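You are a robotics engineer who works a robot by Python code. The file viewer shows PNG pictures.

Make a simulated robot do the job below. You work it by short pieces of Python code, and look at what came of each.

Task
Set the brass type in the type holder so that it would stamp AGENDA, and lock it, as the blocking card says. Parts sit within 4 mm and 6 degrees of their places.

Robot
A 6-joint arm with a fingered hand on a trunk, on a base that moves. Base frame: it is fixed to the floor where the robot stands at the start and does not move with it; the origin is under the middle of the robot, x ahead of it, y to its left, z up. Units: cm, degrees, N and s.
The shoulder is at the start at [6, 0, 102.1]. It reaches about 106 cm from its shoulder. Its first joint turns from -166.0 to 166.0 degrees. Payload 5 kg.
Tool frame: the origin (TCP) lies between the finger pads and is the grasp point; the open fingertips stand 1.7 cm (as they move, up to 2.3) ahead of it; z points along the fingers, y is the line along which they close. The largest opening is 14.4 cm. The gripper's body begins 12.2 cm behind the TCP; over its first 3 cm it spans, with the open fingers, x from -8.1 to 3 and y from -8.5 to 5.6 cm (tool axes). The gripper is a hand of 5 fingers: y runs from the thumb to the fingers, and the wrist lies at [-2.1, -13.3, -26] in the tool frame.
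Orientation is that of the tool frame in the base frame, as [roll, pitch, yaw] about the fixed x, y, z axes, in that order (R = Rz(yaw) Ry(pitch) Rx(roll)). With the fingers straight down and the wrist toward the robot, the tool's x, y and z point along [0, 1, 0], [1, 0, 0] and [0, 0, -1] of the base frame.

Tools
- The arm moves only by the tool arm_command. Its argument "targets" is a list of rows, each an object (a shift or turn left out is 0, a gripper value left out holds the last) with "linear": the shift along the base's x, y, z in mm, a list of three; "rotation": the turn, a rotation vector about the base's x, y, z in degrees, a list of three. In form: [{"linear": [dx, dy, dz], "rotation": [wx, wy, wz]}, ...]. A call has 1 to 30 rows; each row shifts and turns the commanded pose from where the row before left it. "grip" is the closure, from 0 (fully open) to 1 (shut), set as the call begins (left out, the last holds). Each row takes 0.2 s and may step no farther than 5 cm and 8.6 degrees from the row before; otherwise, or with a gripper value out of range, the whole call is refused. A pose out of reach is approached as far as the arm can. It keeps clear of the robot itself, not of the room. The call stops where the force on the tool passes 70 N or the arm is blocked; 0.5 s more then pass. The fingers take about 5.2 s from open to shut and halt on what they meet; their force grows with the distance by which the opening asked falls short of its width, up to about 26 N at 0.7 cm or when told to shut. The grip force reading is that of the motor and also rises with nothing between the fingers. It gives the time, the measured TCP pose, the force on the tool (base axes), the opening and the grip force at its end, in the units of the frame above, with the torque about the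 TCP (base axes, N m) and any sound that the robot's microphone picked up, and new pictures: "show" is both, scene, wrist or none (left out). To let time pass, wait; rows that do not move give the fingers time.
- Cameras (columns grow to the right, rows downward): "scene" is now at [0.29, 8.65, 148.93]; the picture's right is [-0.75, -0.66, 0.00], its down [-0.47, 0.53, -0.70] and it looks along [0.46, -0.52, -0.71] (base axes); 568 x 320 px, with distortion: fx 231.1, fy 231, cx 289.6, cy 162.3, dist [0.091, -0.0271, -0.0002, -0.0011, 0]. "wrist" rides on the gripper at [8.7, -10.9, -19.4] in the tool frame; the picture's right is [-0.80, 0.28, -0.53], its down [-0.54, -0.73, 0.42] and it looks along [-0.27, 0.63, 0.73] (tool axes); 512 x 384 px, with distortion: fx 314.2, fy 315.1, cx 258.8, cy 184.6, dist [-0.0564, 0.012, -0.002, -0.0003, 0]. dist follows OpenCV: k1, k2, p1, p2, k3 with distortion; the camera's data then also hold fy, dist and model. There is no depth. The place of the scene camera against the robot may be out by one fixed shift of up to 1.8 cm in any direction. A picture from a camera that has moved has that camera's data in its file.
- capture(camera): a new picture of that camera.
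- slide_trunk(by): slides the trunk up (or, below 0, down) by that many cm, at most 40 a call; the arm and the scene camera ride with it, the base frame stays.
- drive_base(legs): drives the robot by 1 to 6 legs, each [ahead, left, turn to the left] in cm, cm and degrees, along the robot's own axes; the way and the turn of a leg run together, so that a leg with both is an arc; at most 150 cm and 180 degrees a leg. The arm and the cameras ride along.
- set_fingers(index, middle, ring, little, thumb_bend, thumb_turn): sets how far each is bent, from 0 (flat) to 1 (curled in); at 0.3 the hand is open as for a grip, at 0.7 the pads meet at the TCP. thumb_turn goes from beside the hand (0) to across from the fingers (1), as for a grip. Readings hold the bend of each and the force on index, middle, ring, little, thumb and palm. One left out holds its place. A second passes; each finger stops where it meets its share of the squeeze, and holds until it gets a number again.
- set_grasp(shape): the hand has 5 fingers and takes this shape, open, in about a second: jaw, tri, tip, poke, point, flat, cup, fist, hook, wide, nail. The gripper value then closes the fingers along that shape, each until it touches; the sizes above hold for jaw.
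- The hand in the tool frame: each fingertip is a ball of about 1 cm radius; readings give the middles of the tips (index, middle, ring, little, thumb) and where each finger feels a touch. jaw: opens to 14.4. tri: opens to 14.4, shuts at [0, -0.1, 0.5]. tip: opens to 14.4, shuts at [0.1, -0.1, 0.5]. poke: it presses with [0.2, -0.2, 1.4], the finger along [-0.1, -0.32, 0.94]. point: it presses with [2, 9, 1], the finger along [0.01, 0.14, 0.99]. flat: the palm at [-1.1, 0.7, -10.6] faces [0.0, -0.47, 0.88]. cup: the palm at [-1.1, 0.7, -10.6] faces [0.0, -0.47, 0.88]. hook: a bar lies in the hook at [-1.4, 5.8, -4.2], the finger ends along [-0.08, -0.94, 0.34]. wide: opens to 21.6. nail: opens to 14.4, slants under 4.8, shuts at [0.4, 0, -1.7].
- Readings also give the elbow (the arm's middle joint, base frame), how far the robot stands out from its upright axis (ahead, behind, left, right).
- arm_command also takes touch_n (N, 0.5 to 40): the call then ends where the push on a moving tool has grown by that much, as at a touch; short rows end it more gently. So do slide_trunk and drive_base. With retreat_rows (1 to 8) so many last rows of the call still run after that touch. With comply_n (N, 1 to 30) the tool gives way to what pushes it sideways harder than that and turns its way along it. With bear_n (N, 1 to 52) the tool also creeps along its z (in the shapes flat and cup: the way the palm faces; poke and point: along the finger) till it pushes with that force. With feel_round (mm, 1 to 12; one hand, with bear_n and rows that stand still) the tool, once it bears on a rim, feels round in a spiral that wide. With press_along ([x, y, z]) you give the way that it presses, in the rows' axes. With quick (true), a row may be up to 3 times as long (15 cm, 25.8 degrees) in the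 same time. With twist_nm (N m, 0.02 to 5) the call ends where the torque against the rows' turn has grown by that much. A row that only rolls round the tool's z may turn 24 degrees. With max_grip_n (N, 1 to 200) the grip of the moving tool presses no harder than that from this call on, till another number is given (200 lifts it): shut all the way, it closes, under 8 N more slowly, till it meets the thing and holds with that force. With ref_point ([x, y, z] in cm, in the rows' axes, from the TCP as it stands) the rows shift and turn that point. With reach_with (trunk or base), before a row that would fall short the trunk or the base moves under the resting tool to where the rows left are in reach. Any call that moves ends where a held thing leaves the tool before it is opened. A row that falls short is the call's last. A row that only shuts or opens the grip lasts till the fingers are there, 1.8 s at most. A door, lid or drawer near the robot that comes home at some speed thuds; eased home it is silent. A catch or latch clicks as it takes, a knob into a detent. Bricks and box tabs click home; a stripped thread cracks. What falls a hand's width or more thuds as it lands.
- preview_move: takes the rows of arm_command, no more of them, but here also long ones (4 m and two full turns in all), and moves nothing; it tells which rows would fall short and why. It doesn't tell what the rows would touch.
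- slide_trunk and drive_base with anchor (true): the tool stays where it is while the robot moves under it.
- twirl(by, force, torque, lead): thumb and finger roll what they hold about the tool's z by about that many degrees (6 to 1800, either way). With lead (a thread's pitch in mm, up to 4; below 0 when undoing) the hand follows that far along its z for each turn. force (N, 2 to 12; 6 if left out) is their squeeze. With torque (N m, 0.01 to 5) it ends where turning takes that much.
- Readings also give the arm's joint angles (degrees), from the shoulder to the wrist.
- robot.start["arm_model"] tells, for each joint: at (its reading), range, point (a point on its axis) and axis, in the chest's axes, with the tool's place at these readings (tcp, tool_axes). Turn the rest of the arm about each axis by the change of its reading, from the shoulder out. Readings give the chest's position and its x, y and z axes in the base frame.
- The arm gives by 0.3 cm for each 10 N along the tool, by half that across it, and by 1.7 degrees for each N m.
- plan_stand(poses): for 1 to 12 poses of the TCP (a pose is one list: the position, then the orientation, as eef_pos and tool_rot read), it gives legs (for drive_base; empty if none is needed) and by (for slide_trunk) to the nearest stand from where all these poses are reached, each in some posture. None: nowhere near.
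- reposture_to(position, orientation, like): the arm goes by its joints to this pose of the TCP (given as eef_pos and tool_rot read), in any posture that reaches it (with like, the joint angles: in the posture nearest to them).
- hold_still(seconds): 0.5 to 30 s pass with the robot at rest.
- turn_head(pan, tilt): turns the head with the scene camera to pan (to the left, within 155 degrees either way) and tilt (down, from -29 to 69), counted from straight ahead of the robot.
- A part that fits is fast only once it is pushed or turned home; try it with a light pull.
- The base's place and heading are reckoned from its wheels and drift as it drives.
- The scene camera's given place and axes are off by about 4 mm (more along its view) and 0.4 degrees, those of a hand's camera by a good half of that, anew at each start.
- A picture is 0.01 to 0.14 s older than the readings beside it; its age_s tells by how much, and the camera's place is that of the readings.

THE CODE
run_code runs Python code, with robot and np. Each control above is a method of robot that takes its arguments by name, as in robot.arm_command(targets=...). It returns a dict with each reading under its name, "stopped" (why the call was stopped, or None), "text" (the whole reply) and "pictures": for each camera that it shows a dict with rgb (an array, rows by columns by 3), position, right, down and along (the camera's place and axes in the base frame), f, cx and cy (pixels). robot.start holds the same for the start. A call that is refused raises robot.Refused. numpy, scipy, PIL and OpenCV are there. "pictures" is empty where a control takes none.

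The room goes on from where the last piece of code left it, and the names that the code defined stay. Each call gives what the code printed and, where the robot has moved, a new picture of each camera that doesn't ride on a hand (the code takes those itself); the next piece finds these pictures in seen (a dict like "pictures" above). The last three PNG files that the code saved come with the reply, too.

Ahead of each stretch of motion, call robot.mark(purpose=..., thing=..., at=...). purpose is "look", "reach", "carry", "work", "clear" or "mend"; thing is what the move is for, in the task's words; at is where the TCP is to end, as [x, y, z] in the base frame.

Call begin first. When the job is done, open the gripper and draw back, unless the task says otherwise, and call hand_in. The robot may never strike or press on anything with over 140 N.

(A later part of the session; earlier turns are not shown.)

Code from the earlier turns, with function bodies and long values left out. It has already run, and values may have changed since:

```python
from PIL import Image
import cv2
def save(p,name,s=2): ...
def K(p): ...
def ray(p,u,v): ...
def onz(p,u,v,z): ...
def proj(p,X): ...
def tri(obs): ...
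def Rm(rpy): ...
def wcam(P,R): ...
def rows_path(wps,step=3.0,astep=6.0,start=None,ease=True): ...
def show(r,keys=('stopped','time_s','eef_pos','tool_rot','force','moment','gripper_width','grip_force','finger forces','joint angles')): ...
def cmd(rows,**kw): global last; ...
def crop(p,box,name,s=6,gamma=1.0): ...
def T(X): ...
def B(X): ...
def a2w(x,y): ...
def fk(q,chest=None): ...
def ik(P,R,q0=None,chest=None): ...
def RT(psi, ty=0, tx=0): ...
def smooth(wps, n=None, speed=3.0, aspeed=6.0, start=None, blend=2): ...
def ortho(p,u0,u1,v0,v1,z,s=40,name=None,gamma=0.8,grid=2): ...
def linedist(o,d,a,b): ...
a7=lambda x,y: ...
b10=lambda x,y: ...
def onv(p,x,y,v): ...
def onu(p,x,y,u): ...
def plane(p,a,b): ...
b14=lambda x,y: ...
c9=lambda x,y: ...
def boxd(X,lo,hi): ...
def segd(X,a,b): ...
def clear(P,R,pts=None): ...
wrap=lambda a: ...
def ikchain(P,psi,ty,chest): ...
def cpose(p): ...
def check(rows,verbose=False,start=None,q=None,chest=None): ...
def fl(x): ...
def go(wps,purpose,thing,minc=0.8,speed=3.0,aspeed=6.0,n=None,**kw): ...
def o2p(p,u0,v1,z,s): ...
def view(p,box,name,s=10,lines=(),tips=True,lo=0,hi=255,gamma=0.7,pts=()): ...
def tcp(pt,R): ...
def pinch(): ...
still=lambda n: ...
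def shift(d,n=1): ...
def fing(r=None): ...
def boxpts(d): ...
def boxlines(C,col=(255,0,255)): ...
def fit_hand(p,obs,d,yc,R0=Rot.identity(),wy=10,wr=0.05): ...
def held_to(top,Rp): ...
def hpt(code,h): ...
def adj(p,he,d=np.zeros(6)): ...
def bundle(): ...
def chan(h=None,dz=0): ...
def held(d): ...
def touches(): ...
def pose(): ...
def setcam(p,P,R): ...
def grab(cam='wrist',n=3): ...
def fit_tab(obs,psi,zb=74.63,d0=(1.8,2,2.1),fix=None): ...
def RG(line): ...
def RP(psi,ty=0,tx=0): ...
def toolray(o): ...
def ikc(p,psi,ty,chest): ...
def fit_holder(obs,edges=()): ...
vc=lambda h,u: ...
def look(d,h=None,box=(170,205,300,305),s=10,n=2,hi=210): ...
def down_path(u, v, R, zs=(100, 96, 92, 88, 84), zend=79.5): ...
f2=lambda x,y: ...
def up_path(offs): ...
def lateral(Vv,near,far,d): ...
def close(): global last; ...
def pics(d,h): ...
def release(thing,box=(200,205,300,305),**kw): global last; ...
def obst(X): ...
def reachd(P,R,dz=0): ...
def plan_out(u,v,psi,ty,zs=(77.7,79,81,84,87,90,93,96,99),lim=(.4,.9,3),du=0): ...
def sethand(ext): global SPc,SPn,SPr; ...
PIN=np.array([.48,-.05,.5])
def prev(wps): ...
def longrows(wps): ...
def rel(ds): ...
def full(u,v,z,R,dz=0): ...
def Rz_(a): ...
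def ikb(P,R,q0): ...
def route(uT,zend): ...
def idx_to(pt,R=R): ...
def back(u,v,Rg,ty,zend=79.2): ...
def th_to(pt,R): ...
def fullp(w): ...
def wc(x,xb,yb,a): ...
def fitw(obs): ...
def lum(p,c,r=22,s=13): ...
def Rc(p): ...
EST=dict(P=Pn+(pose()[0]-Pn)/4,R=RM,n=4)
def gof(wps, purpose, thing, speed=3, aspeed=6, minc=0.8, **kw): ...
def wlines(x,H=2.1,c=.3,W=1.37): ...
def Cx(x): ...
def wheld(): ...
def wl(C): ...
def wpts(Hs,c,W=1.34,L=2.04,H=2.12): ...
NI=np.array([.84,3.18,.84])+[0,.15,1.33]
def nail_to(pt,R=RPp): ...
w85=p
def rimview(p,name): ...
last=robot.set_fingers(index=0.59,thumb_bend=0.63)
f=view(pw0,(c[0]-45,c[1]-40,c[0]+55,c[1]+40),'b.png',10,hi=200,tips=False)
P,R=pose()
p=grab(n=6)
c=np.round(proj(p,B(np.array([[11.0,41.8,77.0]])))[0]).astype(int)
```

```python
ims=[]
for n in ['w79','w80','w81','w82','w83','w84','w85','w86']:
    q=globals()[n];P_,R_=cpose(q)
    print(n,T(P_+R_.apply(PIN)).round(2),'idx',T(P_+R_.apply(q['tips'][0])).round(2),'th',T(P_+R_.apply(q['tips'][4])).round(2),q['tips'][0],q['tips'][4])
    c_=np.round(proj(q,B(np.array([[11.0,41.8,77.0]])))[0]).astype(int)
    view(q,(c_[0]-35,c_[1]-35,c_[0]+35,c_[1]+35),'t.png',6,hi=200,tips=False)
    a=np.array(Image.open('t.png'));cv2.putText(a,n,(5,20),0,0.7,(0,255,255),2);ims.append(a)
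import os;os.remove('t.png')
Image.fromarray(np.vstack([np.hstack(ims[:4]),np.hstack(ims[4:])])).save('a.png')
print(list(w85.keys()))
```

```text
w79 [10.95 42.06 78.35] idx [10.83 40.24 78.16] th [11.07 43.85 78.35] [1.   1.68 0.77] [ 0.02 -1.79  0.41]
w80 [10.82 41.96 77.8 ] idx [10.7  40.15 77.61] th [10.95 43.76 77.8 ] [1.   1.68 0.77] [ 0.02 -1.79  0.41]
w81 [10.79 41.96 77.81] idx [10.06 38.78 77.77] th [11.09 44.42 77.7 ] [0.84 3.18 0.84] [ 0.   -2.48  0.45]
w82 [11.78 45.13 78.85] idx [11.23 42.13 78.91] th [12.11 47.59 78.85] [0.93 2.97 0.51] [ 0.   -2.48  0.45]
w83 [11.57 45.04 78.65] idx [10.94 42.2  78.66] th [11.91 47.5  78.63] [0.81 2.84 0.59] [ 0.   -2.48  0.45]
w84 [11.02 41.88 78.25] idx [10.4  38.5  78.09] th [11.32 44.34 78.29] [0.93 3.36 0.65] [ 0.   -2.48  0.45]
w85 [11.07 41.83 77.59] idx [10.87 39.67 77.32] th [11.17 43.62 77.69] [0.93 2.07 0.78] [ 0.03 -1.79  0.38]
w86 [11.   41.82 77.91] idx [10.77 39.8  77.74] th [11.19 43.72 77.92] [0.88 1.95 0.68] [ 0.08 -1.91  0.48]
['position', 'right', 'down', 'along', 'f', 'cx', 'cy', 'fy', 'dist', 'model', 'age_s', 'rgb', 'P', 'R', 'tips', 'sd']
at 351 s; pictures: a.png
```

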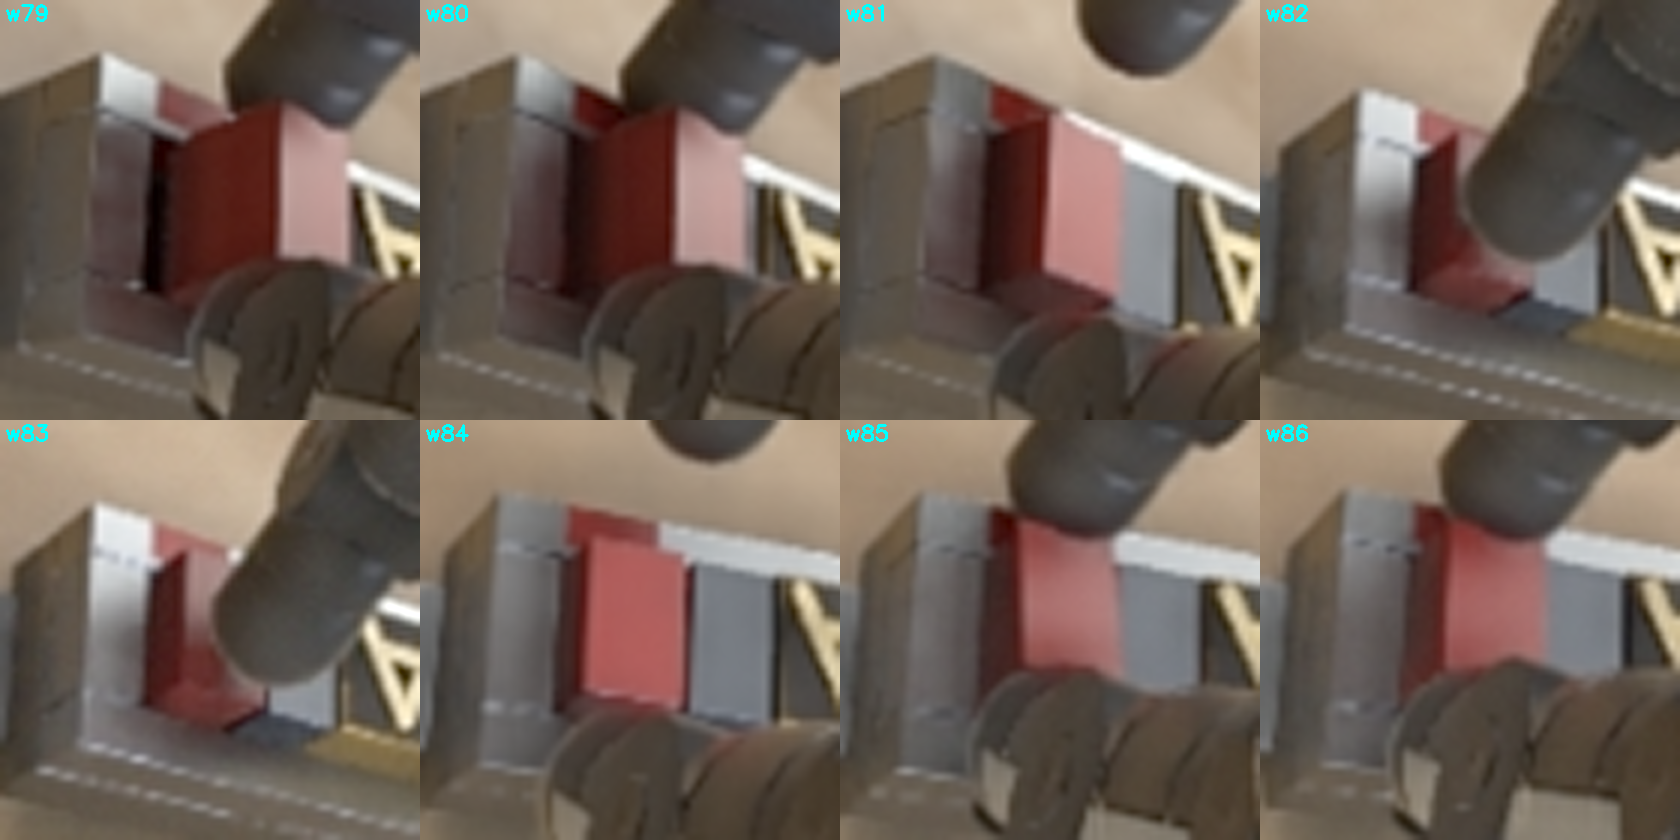

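```python
for tx in (-3,0,3):
    R_=RP(-183,7,tx);print(tx,T(R_.apply(np.array([0.88,1.95,0.68])-PIN)).round(2),T(R_.apply(np.array([0.05,-1.87,0.45])-PIN)).round(2))
best=min((-3,3),key=lambda tx:abs((RP(-183,7,tx).apply(np.array([0.88,1.95,0.68])-np.array([0.05,-1.87,0.45])))[2]))
RQ2=RP(-183,7,best)
P,R=pose();EST.update(P=P,R=R,n=1)
w1=tcp((10.95,42.6,79.4),RQ2);print(w1)
```

```text
-3 [-0.23 -2.03 -0.06] [ 0.16  1.86 -0.07]
0 [-0.21 -2.03 -0.17] [0.14 1.86 0.03]
3 [-0.2  -2.02 -0.27] [0.13 1.86 0.13]
[10.42362309 42.73486793 79.83317201]
at 351 s; pictures: none, as the robot has not moved
```

```python
print(pinch())
r=gof([(tcp((11.15,43.6,79.7),RP(-183.5,2,-1.5)),RP(-183.5,2,-1.5)),(tcp((10.97,42.2,79.2),RQ2),RQ2),(tcp((10.95,41.92,77.78),RQ2),RQ2)],'reach','red wedge',touch_n=3)
fing();print(pinch())
p=grab(n=6);pw4=p
c=np.round(proj(p,B(np.array([[11.0,41.8,77.0]])))[0]).astype(int);print(c)
f4=view(p,(c[0]-45,c[1]-40,c[0]+55,c[1]+40),'b.png',10,hi=200,tips=False)
```

```text
[11.45 45.16 79.48]
rows 5 worst (3.5, 'card', 'tip', 0) end (4.7, 'card', 'thumb') [ 54  36   0  97 -40 104 150]
{'stopped': None, 'time_s': 352.7, 'eef_pos': [29.38, -31.89, 78.1], 'tool_rot': [178.0, -7.7, -141.5], 'force': [-0.9, -1.1, 0.1], 'moment': [-0.04, 0.01, -0.02], 'gripper_width': 3.98, 'grip_force': 0.0, 'finger forces': [0.0, 0.1, 0.1, 0.1, 0.0, 0.0], 'joint angles': [54.5, 36.3, 0.0, 96.4, -40.6, 104.0, 150.4]}
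read-cmd [ 0.04  0.09 -0.1 ]
t 352.7 w 3.98 gf 0.0 [0.59, 0.97, 0.97, 0.97, 0.63, 1.0] [0.0, 0.1, 0.1, 0.1, 0.0, 0.0] [0.89, 3.04, 0.52] [-1.41, -1.42, -7.49] [-0.01, -2.38, 0.38] None
[10.99 42.01 77.68]
[242 252]
at 353 s; pictures: scene, b.png
```

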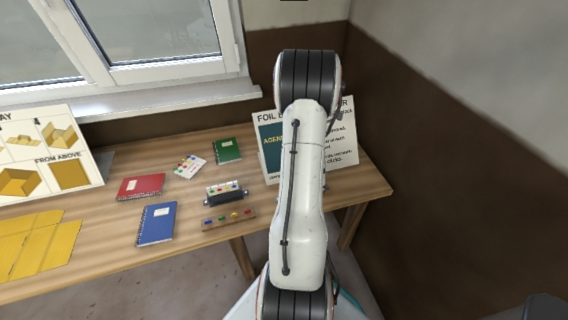

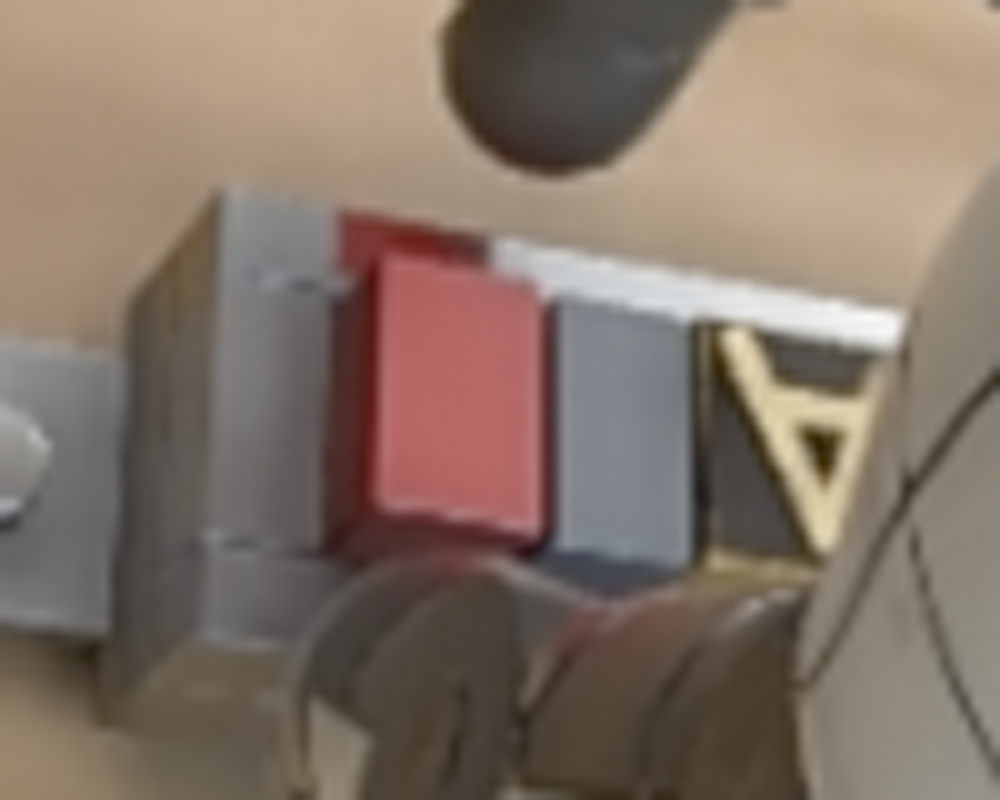

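```python
for z in (77.3,77.45):
    print(z,[np.round(T(onz(*f4(x,y),z)),2) for x,y in [(382,255),(542,283),(540,535),(376,507)]])
print('rim',[np.round(T(onz(*f4(x,y),76.38)),2) for x,y in [(220,188),(340,210),(493,238),(342,285),(328,555),(200,638)]])
P,R=pose()
robot.mark(purpose='work',thing='red wedge',at=fl(P))
last=robot.set_fingers(index=0.665,thumb_bend=0.66)
fing();touches();print(pinch(),T(np.array(last['force'])).round(1),[l for l in last['text'].split('\n') if 'heard' in l])
p=grab(n=6);pw5=p
f5=view(p,(c[0]-45,c[1]-40,c[0]+55,c[1]+40),'b.png',10,hi=200,tips=False)
```

```text
77.3 [array([11.74, 40.81, 77.3 ]), array([10.38, 40.79, 77.3 ]), array([10.4 , 42.86, 77.3 ]), array([11.73, 42.84, 77.3 ])]
77.45 [array([11.8 , 40.88, 77.45]), array([10.45, 40.87, 77.45]), array([10.47, 42.92, 77.45]), array([11.79, 42.9 , 77.45])]
rim [array([12.79, 40.03, 76.38]), array([11.76, 40.02, 76.38]), array([10.41, 40.01, 76.38]), array([11.72, 40.67, 76.38]), array([11.75, 42.9 , 76.38]), array([12.73, 43.68, 76.38])]
t 354.0 w 2.33 gf 2.8 [0.65, 0.97, 0.97, 0.97, 0.65, 1.0] [4.4, 0.1, 0.1, 0.0, 2.0, 0.0] [0.85, 1.86, 0.58] [-1.41, -1.42, -7.49] [-0.05, -1.84, 0.41] [[0.58, 1.14, 0.78], None, None, None, [0.15, -1.06, 0.68]]
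touch at [[10.71, 40.83, 77.57], None, None, None, [10.99, 43.06, 77.54]]
[10.96 42.01 77.8 ] [ 0.5 -1.8  0.7] []
at 354 s; pictures: scene, b.png
```

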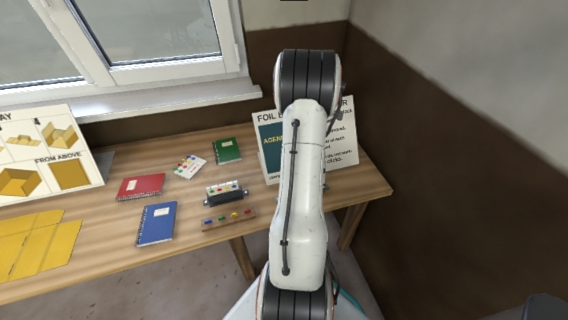

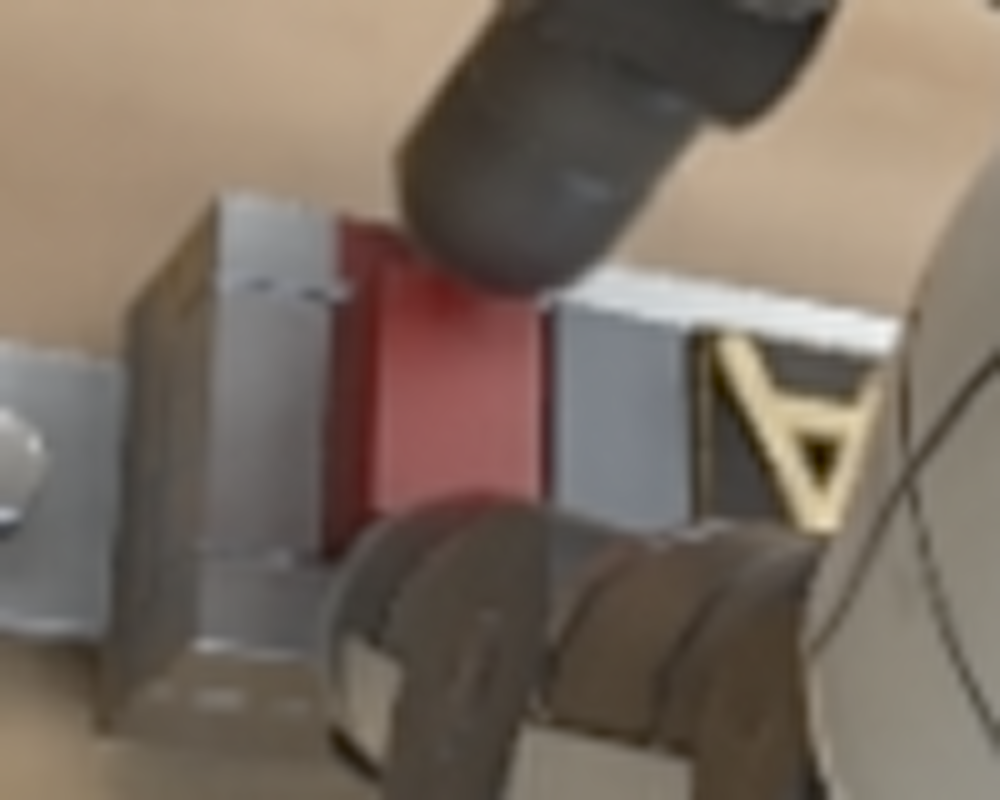

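```python
P,R=pose()
robot.mark(purpose='work',thing='red wedge',at=fl(P+[0,0,0.15]))
def mf():
    l=[l for l in last['text'].split('\n') if l.startswith('mean force')]
    return T(np.array(eval(l[0].split(':')[1]))) if l else None
r=cmd(rel([(0,-0.02,0.04),(0,-0.02,0.04)]+[(0,0,0)]*4))
fing();print('mean',mf(),pinch(),[l for l in last['text'].split('\n') if 'heard' in l])
p=grab(n=6);pw6=p
f6=view(p,(c[0]-45,c[1]-40,c[0]+55,c[1]+40),'b.png',10,hi=200,tips=False)
```

```text
{'stopped': None, 'time_s': 355.3, 'eef_pos': [29.28, -31.86, 78.4], 'tool_rot': [178.1, -7.8, -141.5], 'force': [-1.2, 0.7, -0.6], 'moment': [0.03, -0.01, 0.01], 'gripper_width': 2.23, 'grip_force': 3.5, 'finger forces': [4.3, 0.1, 0.0, 0.0, 2.8, 0.0], 'joint angles': [54.6, 36.2, 0.0, 96.4, -40.8, 104.2, 150.2]}
t 355.3 w 2.23 gf 3.5 [0.65, 0.97, 0.97, 0.97, 0.66, 1.0] [4.3, 0.1, 0.0, 0.0, 2.8, 0.0] [0.77, 1.82, 0.6] [-1.41, -1.42, -7.49] [-0.15, -1.82, 0.39] [[0.45, 1.06, 0.93], None, None, None, [0.1, -0.98, 0.78]]
mean [-4.13204378e-04 -1.72513763e+00 -7.80000000e-01] [11.   41.92 77.91] []
at 355 s; pictures: scene, b.png
```

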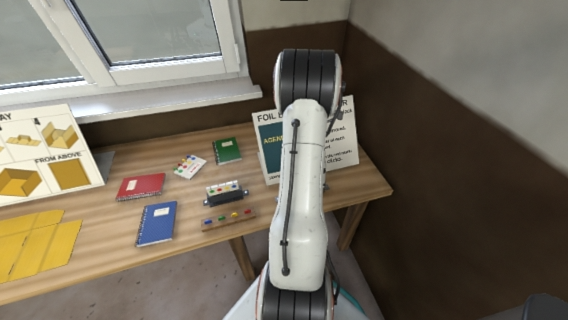

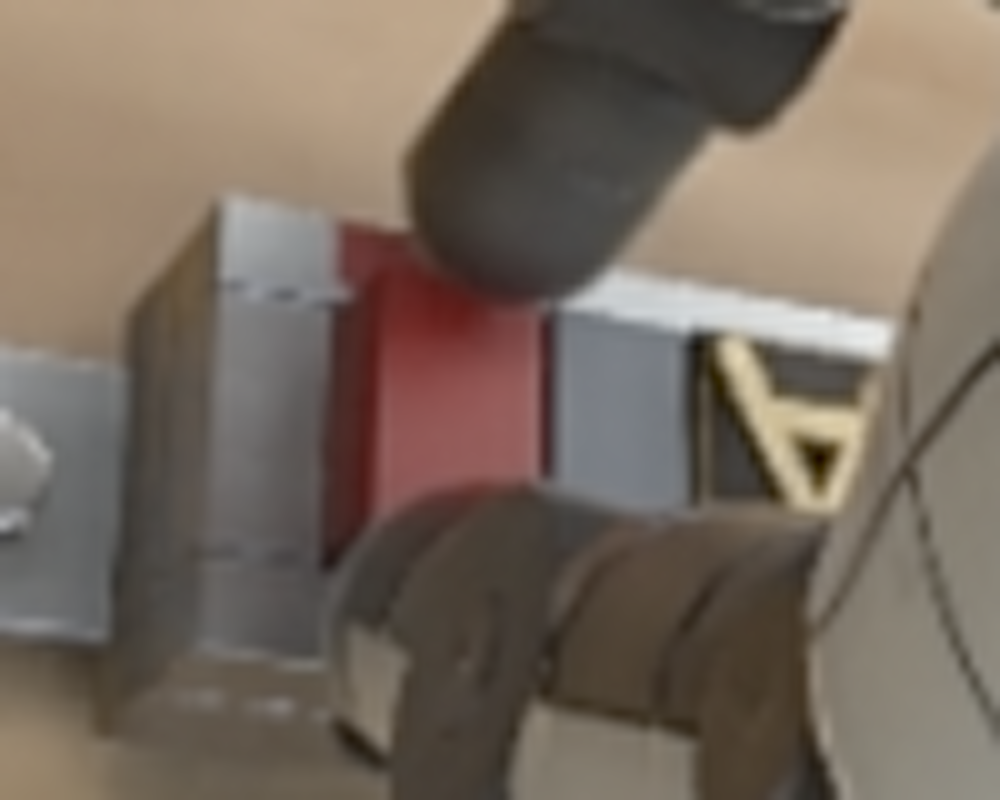

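```python
r=cmd(rel([(0,-0.02,0.05),(0,-0.02,0.05)]+[(0,0,0)]*4))
fing();print('mean',mf().round(2),pinch(),[l for l in last['text'].split('\n') if 'heard' in l])
p=grab(n=6);pw7=p
f7=view(p,(c[0]-45,c[1]-40,c[0]+55,c[1]+40),'b.png',10,hi=200,tips=False)
```

```text
{'stopped': 'stopped in row 5: the held thing left the tool; the commanded pose is now the measured one', 'time_s': 356.5, 'eef_pos': [29.31, -31.91, 78.39], 'tool_rot': [178.1, -7.8, -141.5], 'force': [-0.3, -1.2, 0.6], 'moment': [0.02, 0.03, 0.03], 'gripper_width': 2.29, 'grip_force': 0.7, 'finger forces': [0.8, 0.1, 0.0, 0.0, 0.3, 0.0], 'joint angles': [54.6, 36.0, 0.0, 96.5, -40.9, 104.3, 150.1]}
t 356.5 w 2.29 gf 0.7 [0.66, 0.97, 0.97, 0.97, 0.66, 1.0] [0.8, 0.1, 0.0, 0.0, 0.3, 0.0] [0.96, 1.7, 0.64] [-1.41, -1.42, -7.49] [0.09, -1.9, 0.53] [[0.54, 1.06, 1.11], None, None, None, [0.26, -0.99, 0.95]]
mean [-0.35 -0.24  0.63] [10.98 41.89 78.  ] []
at 357 s; pictures: scene, b.png
```

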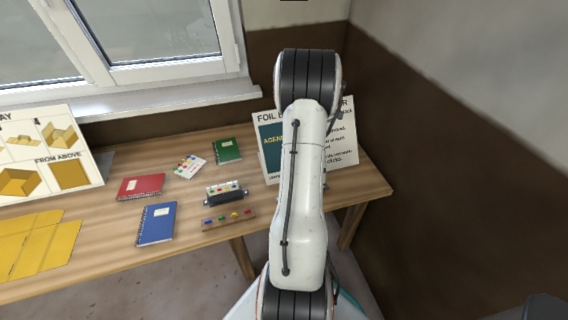

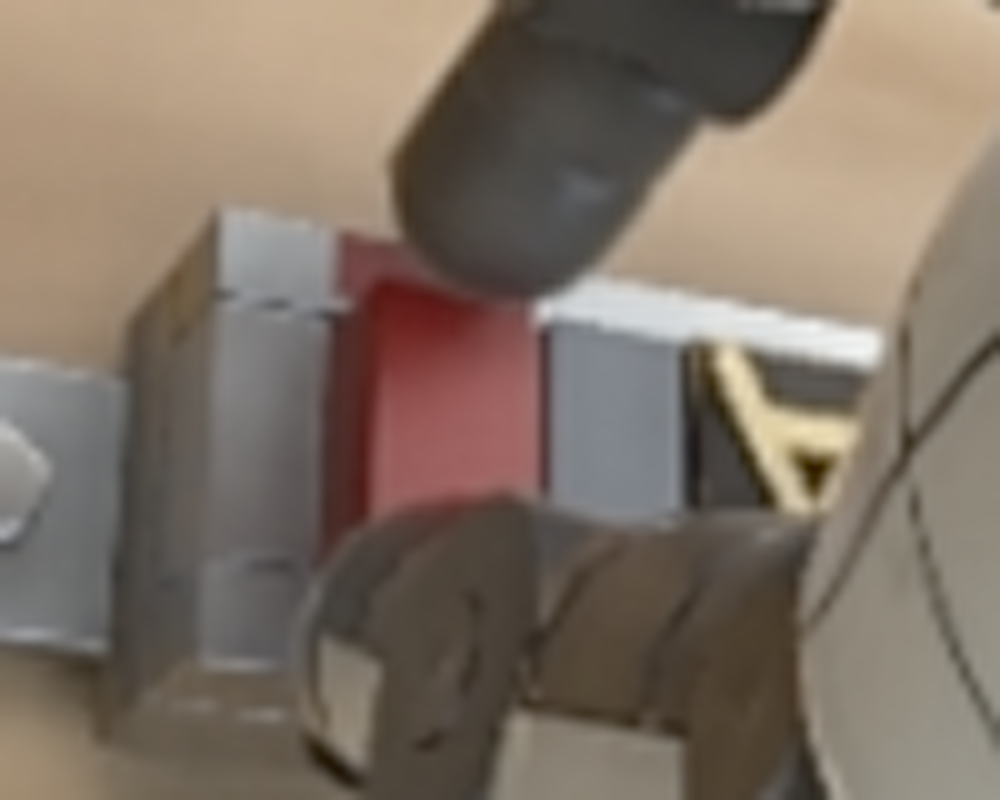

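```python
P,R=pose()
robot.mark(purpose='clear',thing='red wedge',at=fl(P))
last=robot.set_fingers(index=0.59,thumb_bend=0.62)
fing();print([l for l in last['text'].split('\n') if 'heard' in l])
P,R=pose();EST.update(P=P,R=R,n=1)
# plan the retreat (no motion)
for tgt,Rr in [((-8,38,88),RP(-183,0,0)),((-7,36,88),RP(-180,0,0)),((-8,35,87),RP(-175,0,0))]:
    wps=[(T(P)+[0,0,3],R),(T(P)+[-1.5,-0.5,7],R),(tcp(tgt,Rr),Rr)]
    rows=smooth([(B(p_),R_) for p_,R_ in wps],speed=3,aspeed=6,start=(P,R))
    check(rows);print(robot.preview_move(targets=rows)['text'].split('\n')[0])
    q=dict(pw7);setcam(q,B(wps[-1][0]),Rr)
    print(T(q['position']).round(1),proj(q,B(np.array([[-4,41.8,77.4],[4,41.8,77.4],[12.5,41.8,77.4]]))).round())
```

```text
t 357.6 w 4.12 gf 0.0 [0.59, 0.97, 0.97, 0.97, 0.62, 1.0] [0.0, 0.0, 0.0, 0.1, 0.0, 0.0] [0.94, 2.9, 0.65] [-1.41, -1.42, -7.49] [0.04, -2.54, 0.54] None
[]
rows 11 worst (5.3, 'card', 'thumb', 0) end (8.8, 'other', 'load') [ 39  14   0 112 -28 111 154]
every row is in reach
[  3.2  46.1 107.8] [[145. 316.]
 [ 44. 303.]
 [-96. 284.]]
rows 11 worst (5.3, 'card', 'thumb', 0) end (10.1, 'other', 'tip') [ 39  11   0 116 -30 110 152]
every row is in reach
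[  3.8  44.6 107.8] [[149. 339.]
 [ 48. 323.]
 [-90. 301.]]
rows 11 worst (5.4, 'card', 'thumb', 0) end (9.2, 'other', 'tip') [ 37  11   0 118 -30 107 151]
every row is in reach
[  2.   44.5 106.8] [[ 132.  344.]
 [  25.  317.]
 [-117.  281.]]
at 358 s; pictures: scene
```

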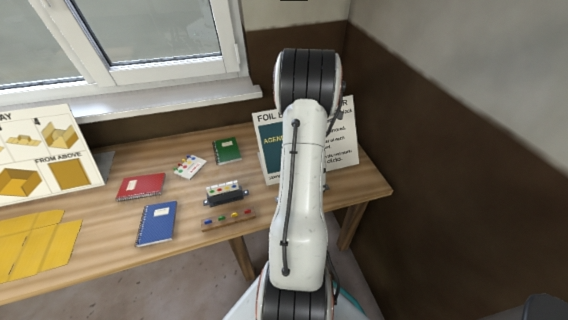

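```python
for tgt,Rr in [((0,41,88),RP(-183,3,0)),((0,40,88),RP(-183,0,0)),((-1,40,88),RP(-183,-3,0)),((1,39,89),RP(-183,3,-3))]:
    wps=[(T(P)+[0,0,3],R),(T(P)+[-1.5,-0.3,7],R),(tcp(tgt,Rr),Rr)]
    rows=smooth([(B(p_),R_) for p_,R_ in wps],speed=3,aspeed=6,start=(P,R))
    check(rows);print(robot.preview_move(targets=rows)['text'].split('\n')[0])
    q=dict(pw7);setcam(q,B(wps[-1][0]),Rr)
    print(T(q['position']).round(1),proj(q,B(np.array([[-4,41.8,77.4],[4,41.8,77.4],[12.5,41.8,77.4]]))).round().tolist())
```

```text
rows 8 worst (5.3, 'card', 'thumb', 0) end (11.4, 'card', 'tip') [ 46  20   0 104 -37 114 149]
every row is in reach
[ 10.1  49.1 108.3] [[233.0, 295.0], [156.0, 284.0], [57.0, 268.0]]
rows 8 worst (5.3, 'card', 'thumb', 0) end (12.2, 'card', 'tip') [ 47  19   0 106 -35 114 146]
every row is in reach
[ 11.2  48.1 107.8] [[226.0, 304.0], [149.0, 293.0], [46.0, 277.0]]
rows 9 worst (5.3, 'card', 'thumb', 0) end (12.2, 'card', 'tip') [ 48  19   0 106 -34 115 143]
every row is in reach
[ 11.2  48.  107.2] [[212.0, 302.0], [133.0, 290.0], [24.0, 271.0]]
rows 8 worst (5.3, 'card', 'thumb', 0) end (13.5, 'card', 'thumb') [ 47  19   0 105 -40 118 146]
every row is in reach
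[ 11.2  48.1 108.8] [[236.0, 323.0], [160.0, 315.0], [59.0, 303.0]]
at 358 s; pictures: scene
```

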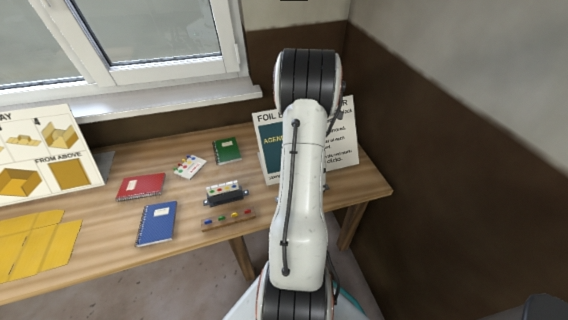

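```python
Rr=RP(-183,0,0)
r=gof([(T(P)+[0,0,3],R),(T(P)+[-1.5,-0.3,7],R),(tcp((-0.7,40,88),Rr),Rr)],'clear','type holder')
print([l for l in last['text'].split('\n') if 'heard' in l])
p=grab(n=8);pf=p
Image.fromarray(np.clip(p['rgb'],0,255).astype(np.uint8)).resize((1024,768),Image.BICUBIC).save('a.png')
im=ortho(p,-6,15,38.5,45.5,77.35,s=60,name=None,gamma=0.7,grid=0)
Image.fromarray(np.vstack([ortho(p,-6,15,38.5,45.5,77.35,s=60,gamma=0.7,grid=2),im[:,::-1]])).save('b.png')
```

```text
rows 8 worst (5.4, 'card', 'thumb', 0) end (12.2, 'card', 'tip') [ 47  18   0 106 -35 114 146]
{'stopped': None, 'time_s': 359.7, 'eef_pos': [34.15, -21.26, 88.71], 'tool_rot': [179.5, -0.1, -141.0], 'force': [0.7, 0.1, 0.6], 'moment': [-0.03, -0.02, -0.03], 'gripper_width': 4.11, 'grip_force': 0.1, 'finger forces': [0.1, 0.0, 0.0, 0.1, 0.1, 0.1], 'joint angles': [47.0, 18.3, 0.0, 106.0, -35.2, 113.9, 145.8]}
read-cmd [0.07 0.08 0.15]
[]
at 360 s; pictures: scene, a.png, b.png
```

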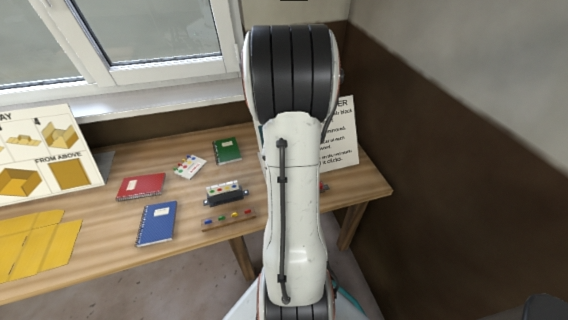

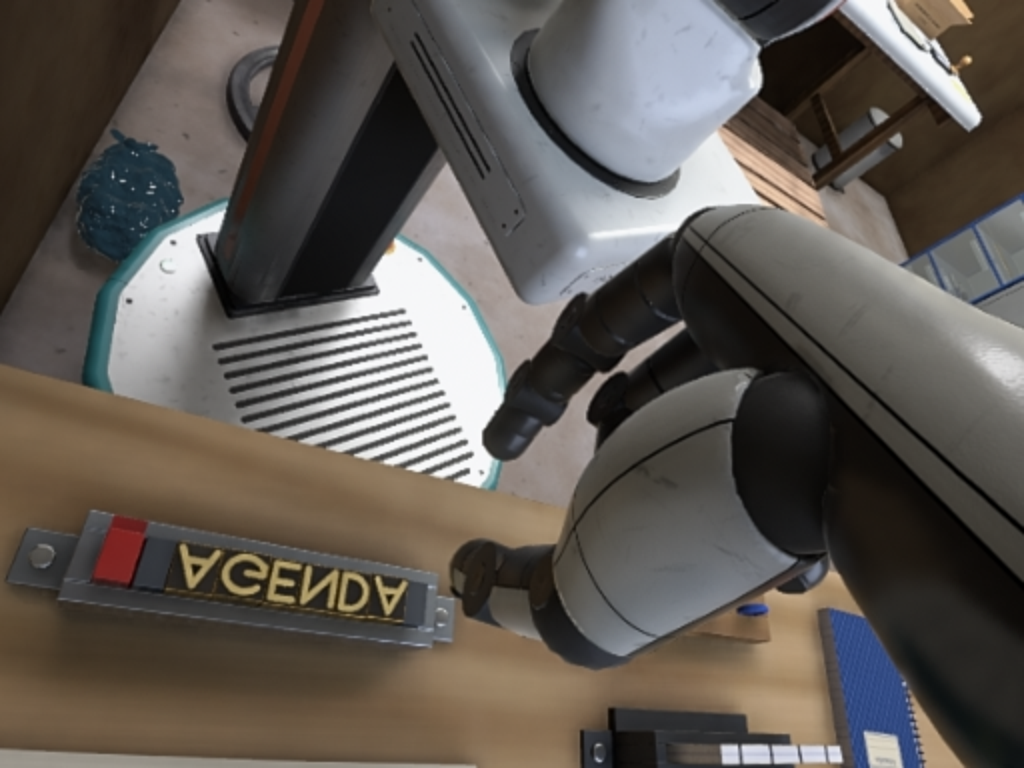

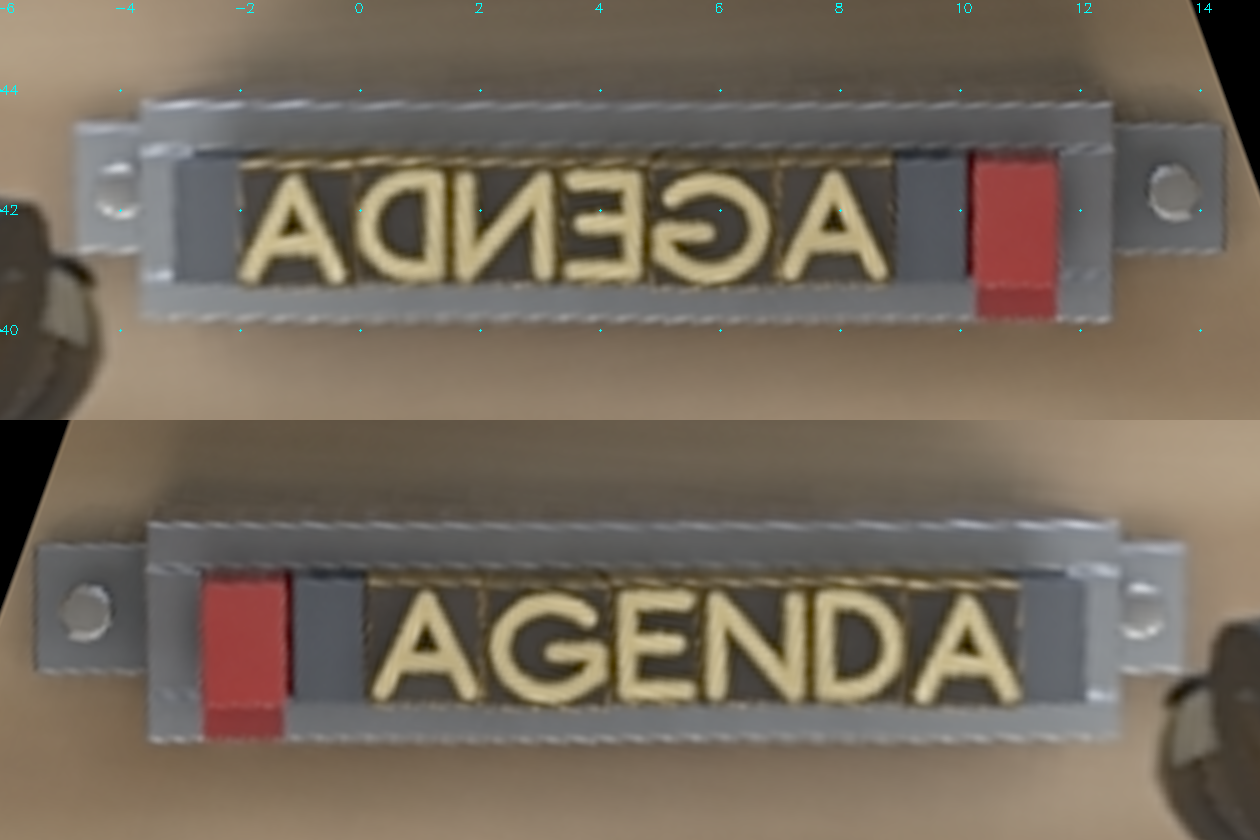

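```python
P,R=pose()
rows=rel([(0,-0.5,0.5),(0,-0.8,0.8),(0,-0.9,0.9),(0,-0.9,0.9),(0,-0.8,0.8),(0,-0.6,0.6),(0,-0.3,0.3)])
check(rows);t=robot.preview_move(targets=rows)['text'].split('\n')[0];print(t)
if t.startswith('every'):
    robot.mark(purpose='clear',thing='type holder',at=fl(B(T(P)+[0,-4.8,4.8])))
    r=cmd(rows,grip=0)
    fing();print([l for l in last['text'].split('\n') if 'heard' in l])
p=grab(n=6)
Image.fromarray(np.clip(p['rgb'],0,255).astype(np.uint8)).resize((1024,768),Image.BICUBIC).save('a.png')
```

```text
rows 7 worst (12.9, 'card', 'tip', 0) end (17.9, 'other', 'load') [ 48   8   0 112 -40 120 141]
every row is in reach
{'stopped': None, 'time_s': 361.6, 'eef_pos': [30.01, -18.45, 93.46], 'tool_rot': [179.5, 0.0, -141.0], 'force': [0.2, -0.6, -0.5], 'moment': [0.01, 0.02, 0.01], 'gripper_width': 13.83, 'grip_force': 0.0, 'finger forces': [0.0, 0.1, 0.0, 0.0, 0.0, 0.0], 'joint angles': [48.4, 7.8, 0.0, 112.3, -39.4, 120.2, 141.2]}
t 361.6 w 13.83 gf 0.0 [0.3, 0.93, 0.95, 0.96, 0.33, 0.97] [0.0, 0.1, 0.0, 0.0, 0.0, 0.0] [-0.01, 8.06, 0.45] [-1.27, -0.62, -6.75] [-0.01, -8.25, 0.27] None
[]
at 362 s; pictures: scene, a.png
```

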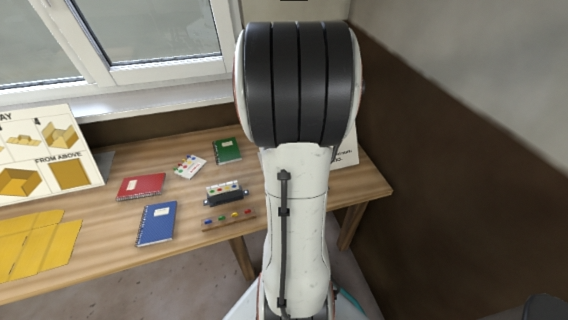

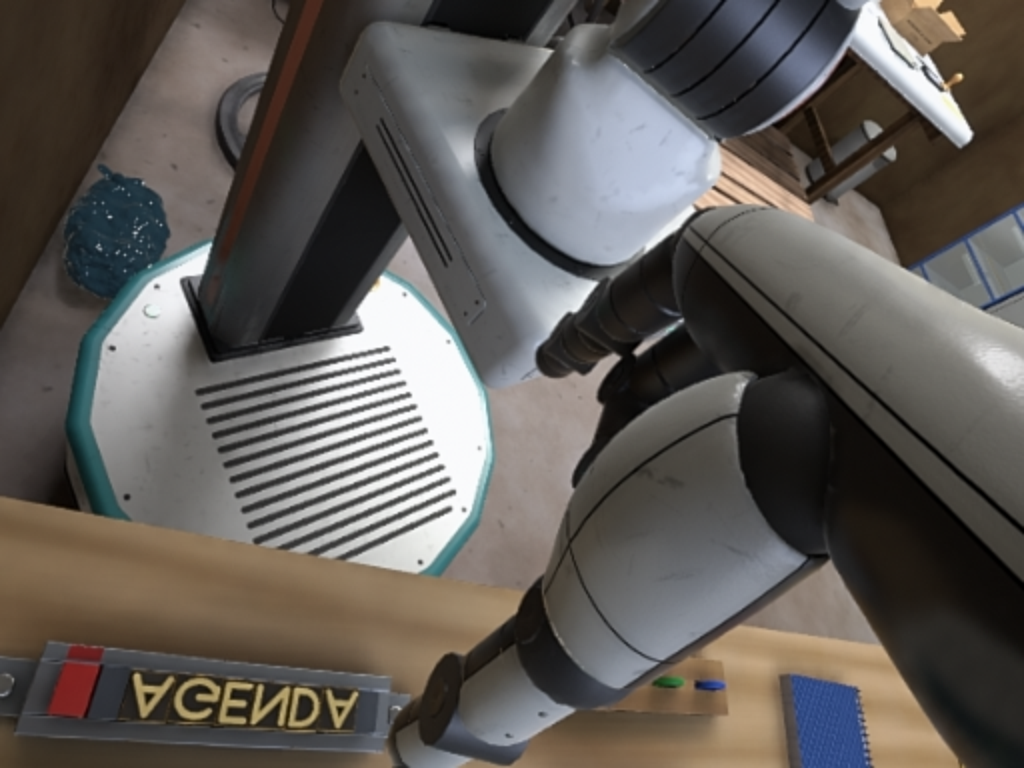

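Request:
hand_in()

```text
Handed in.
```

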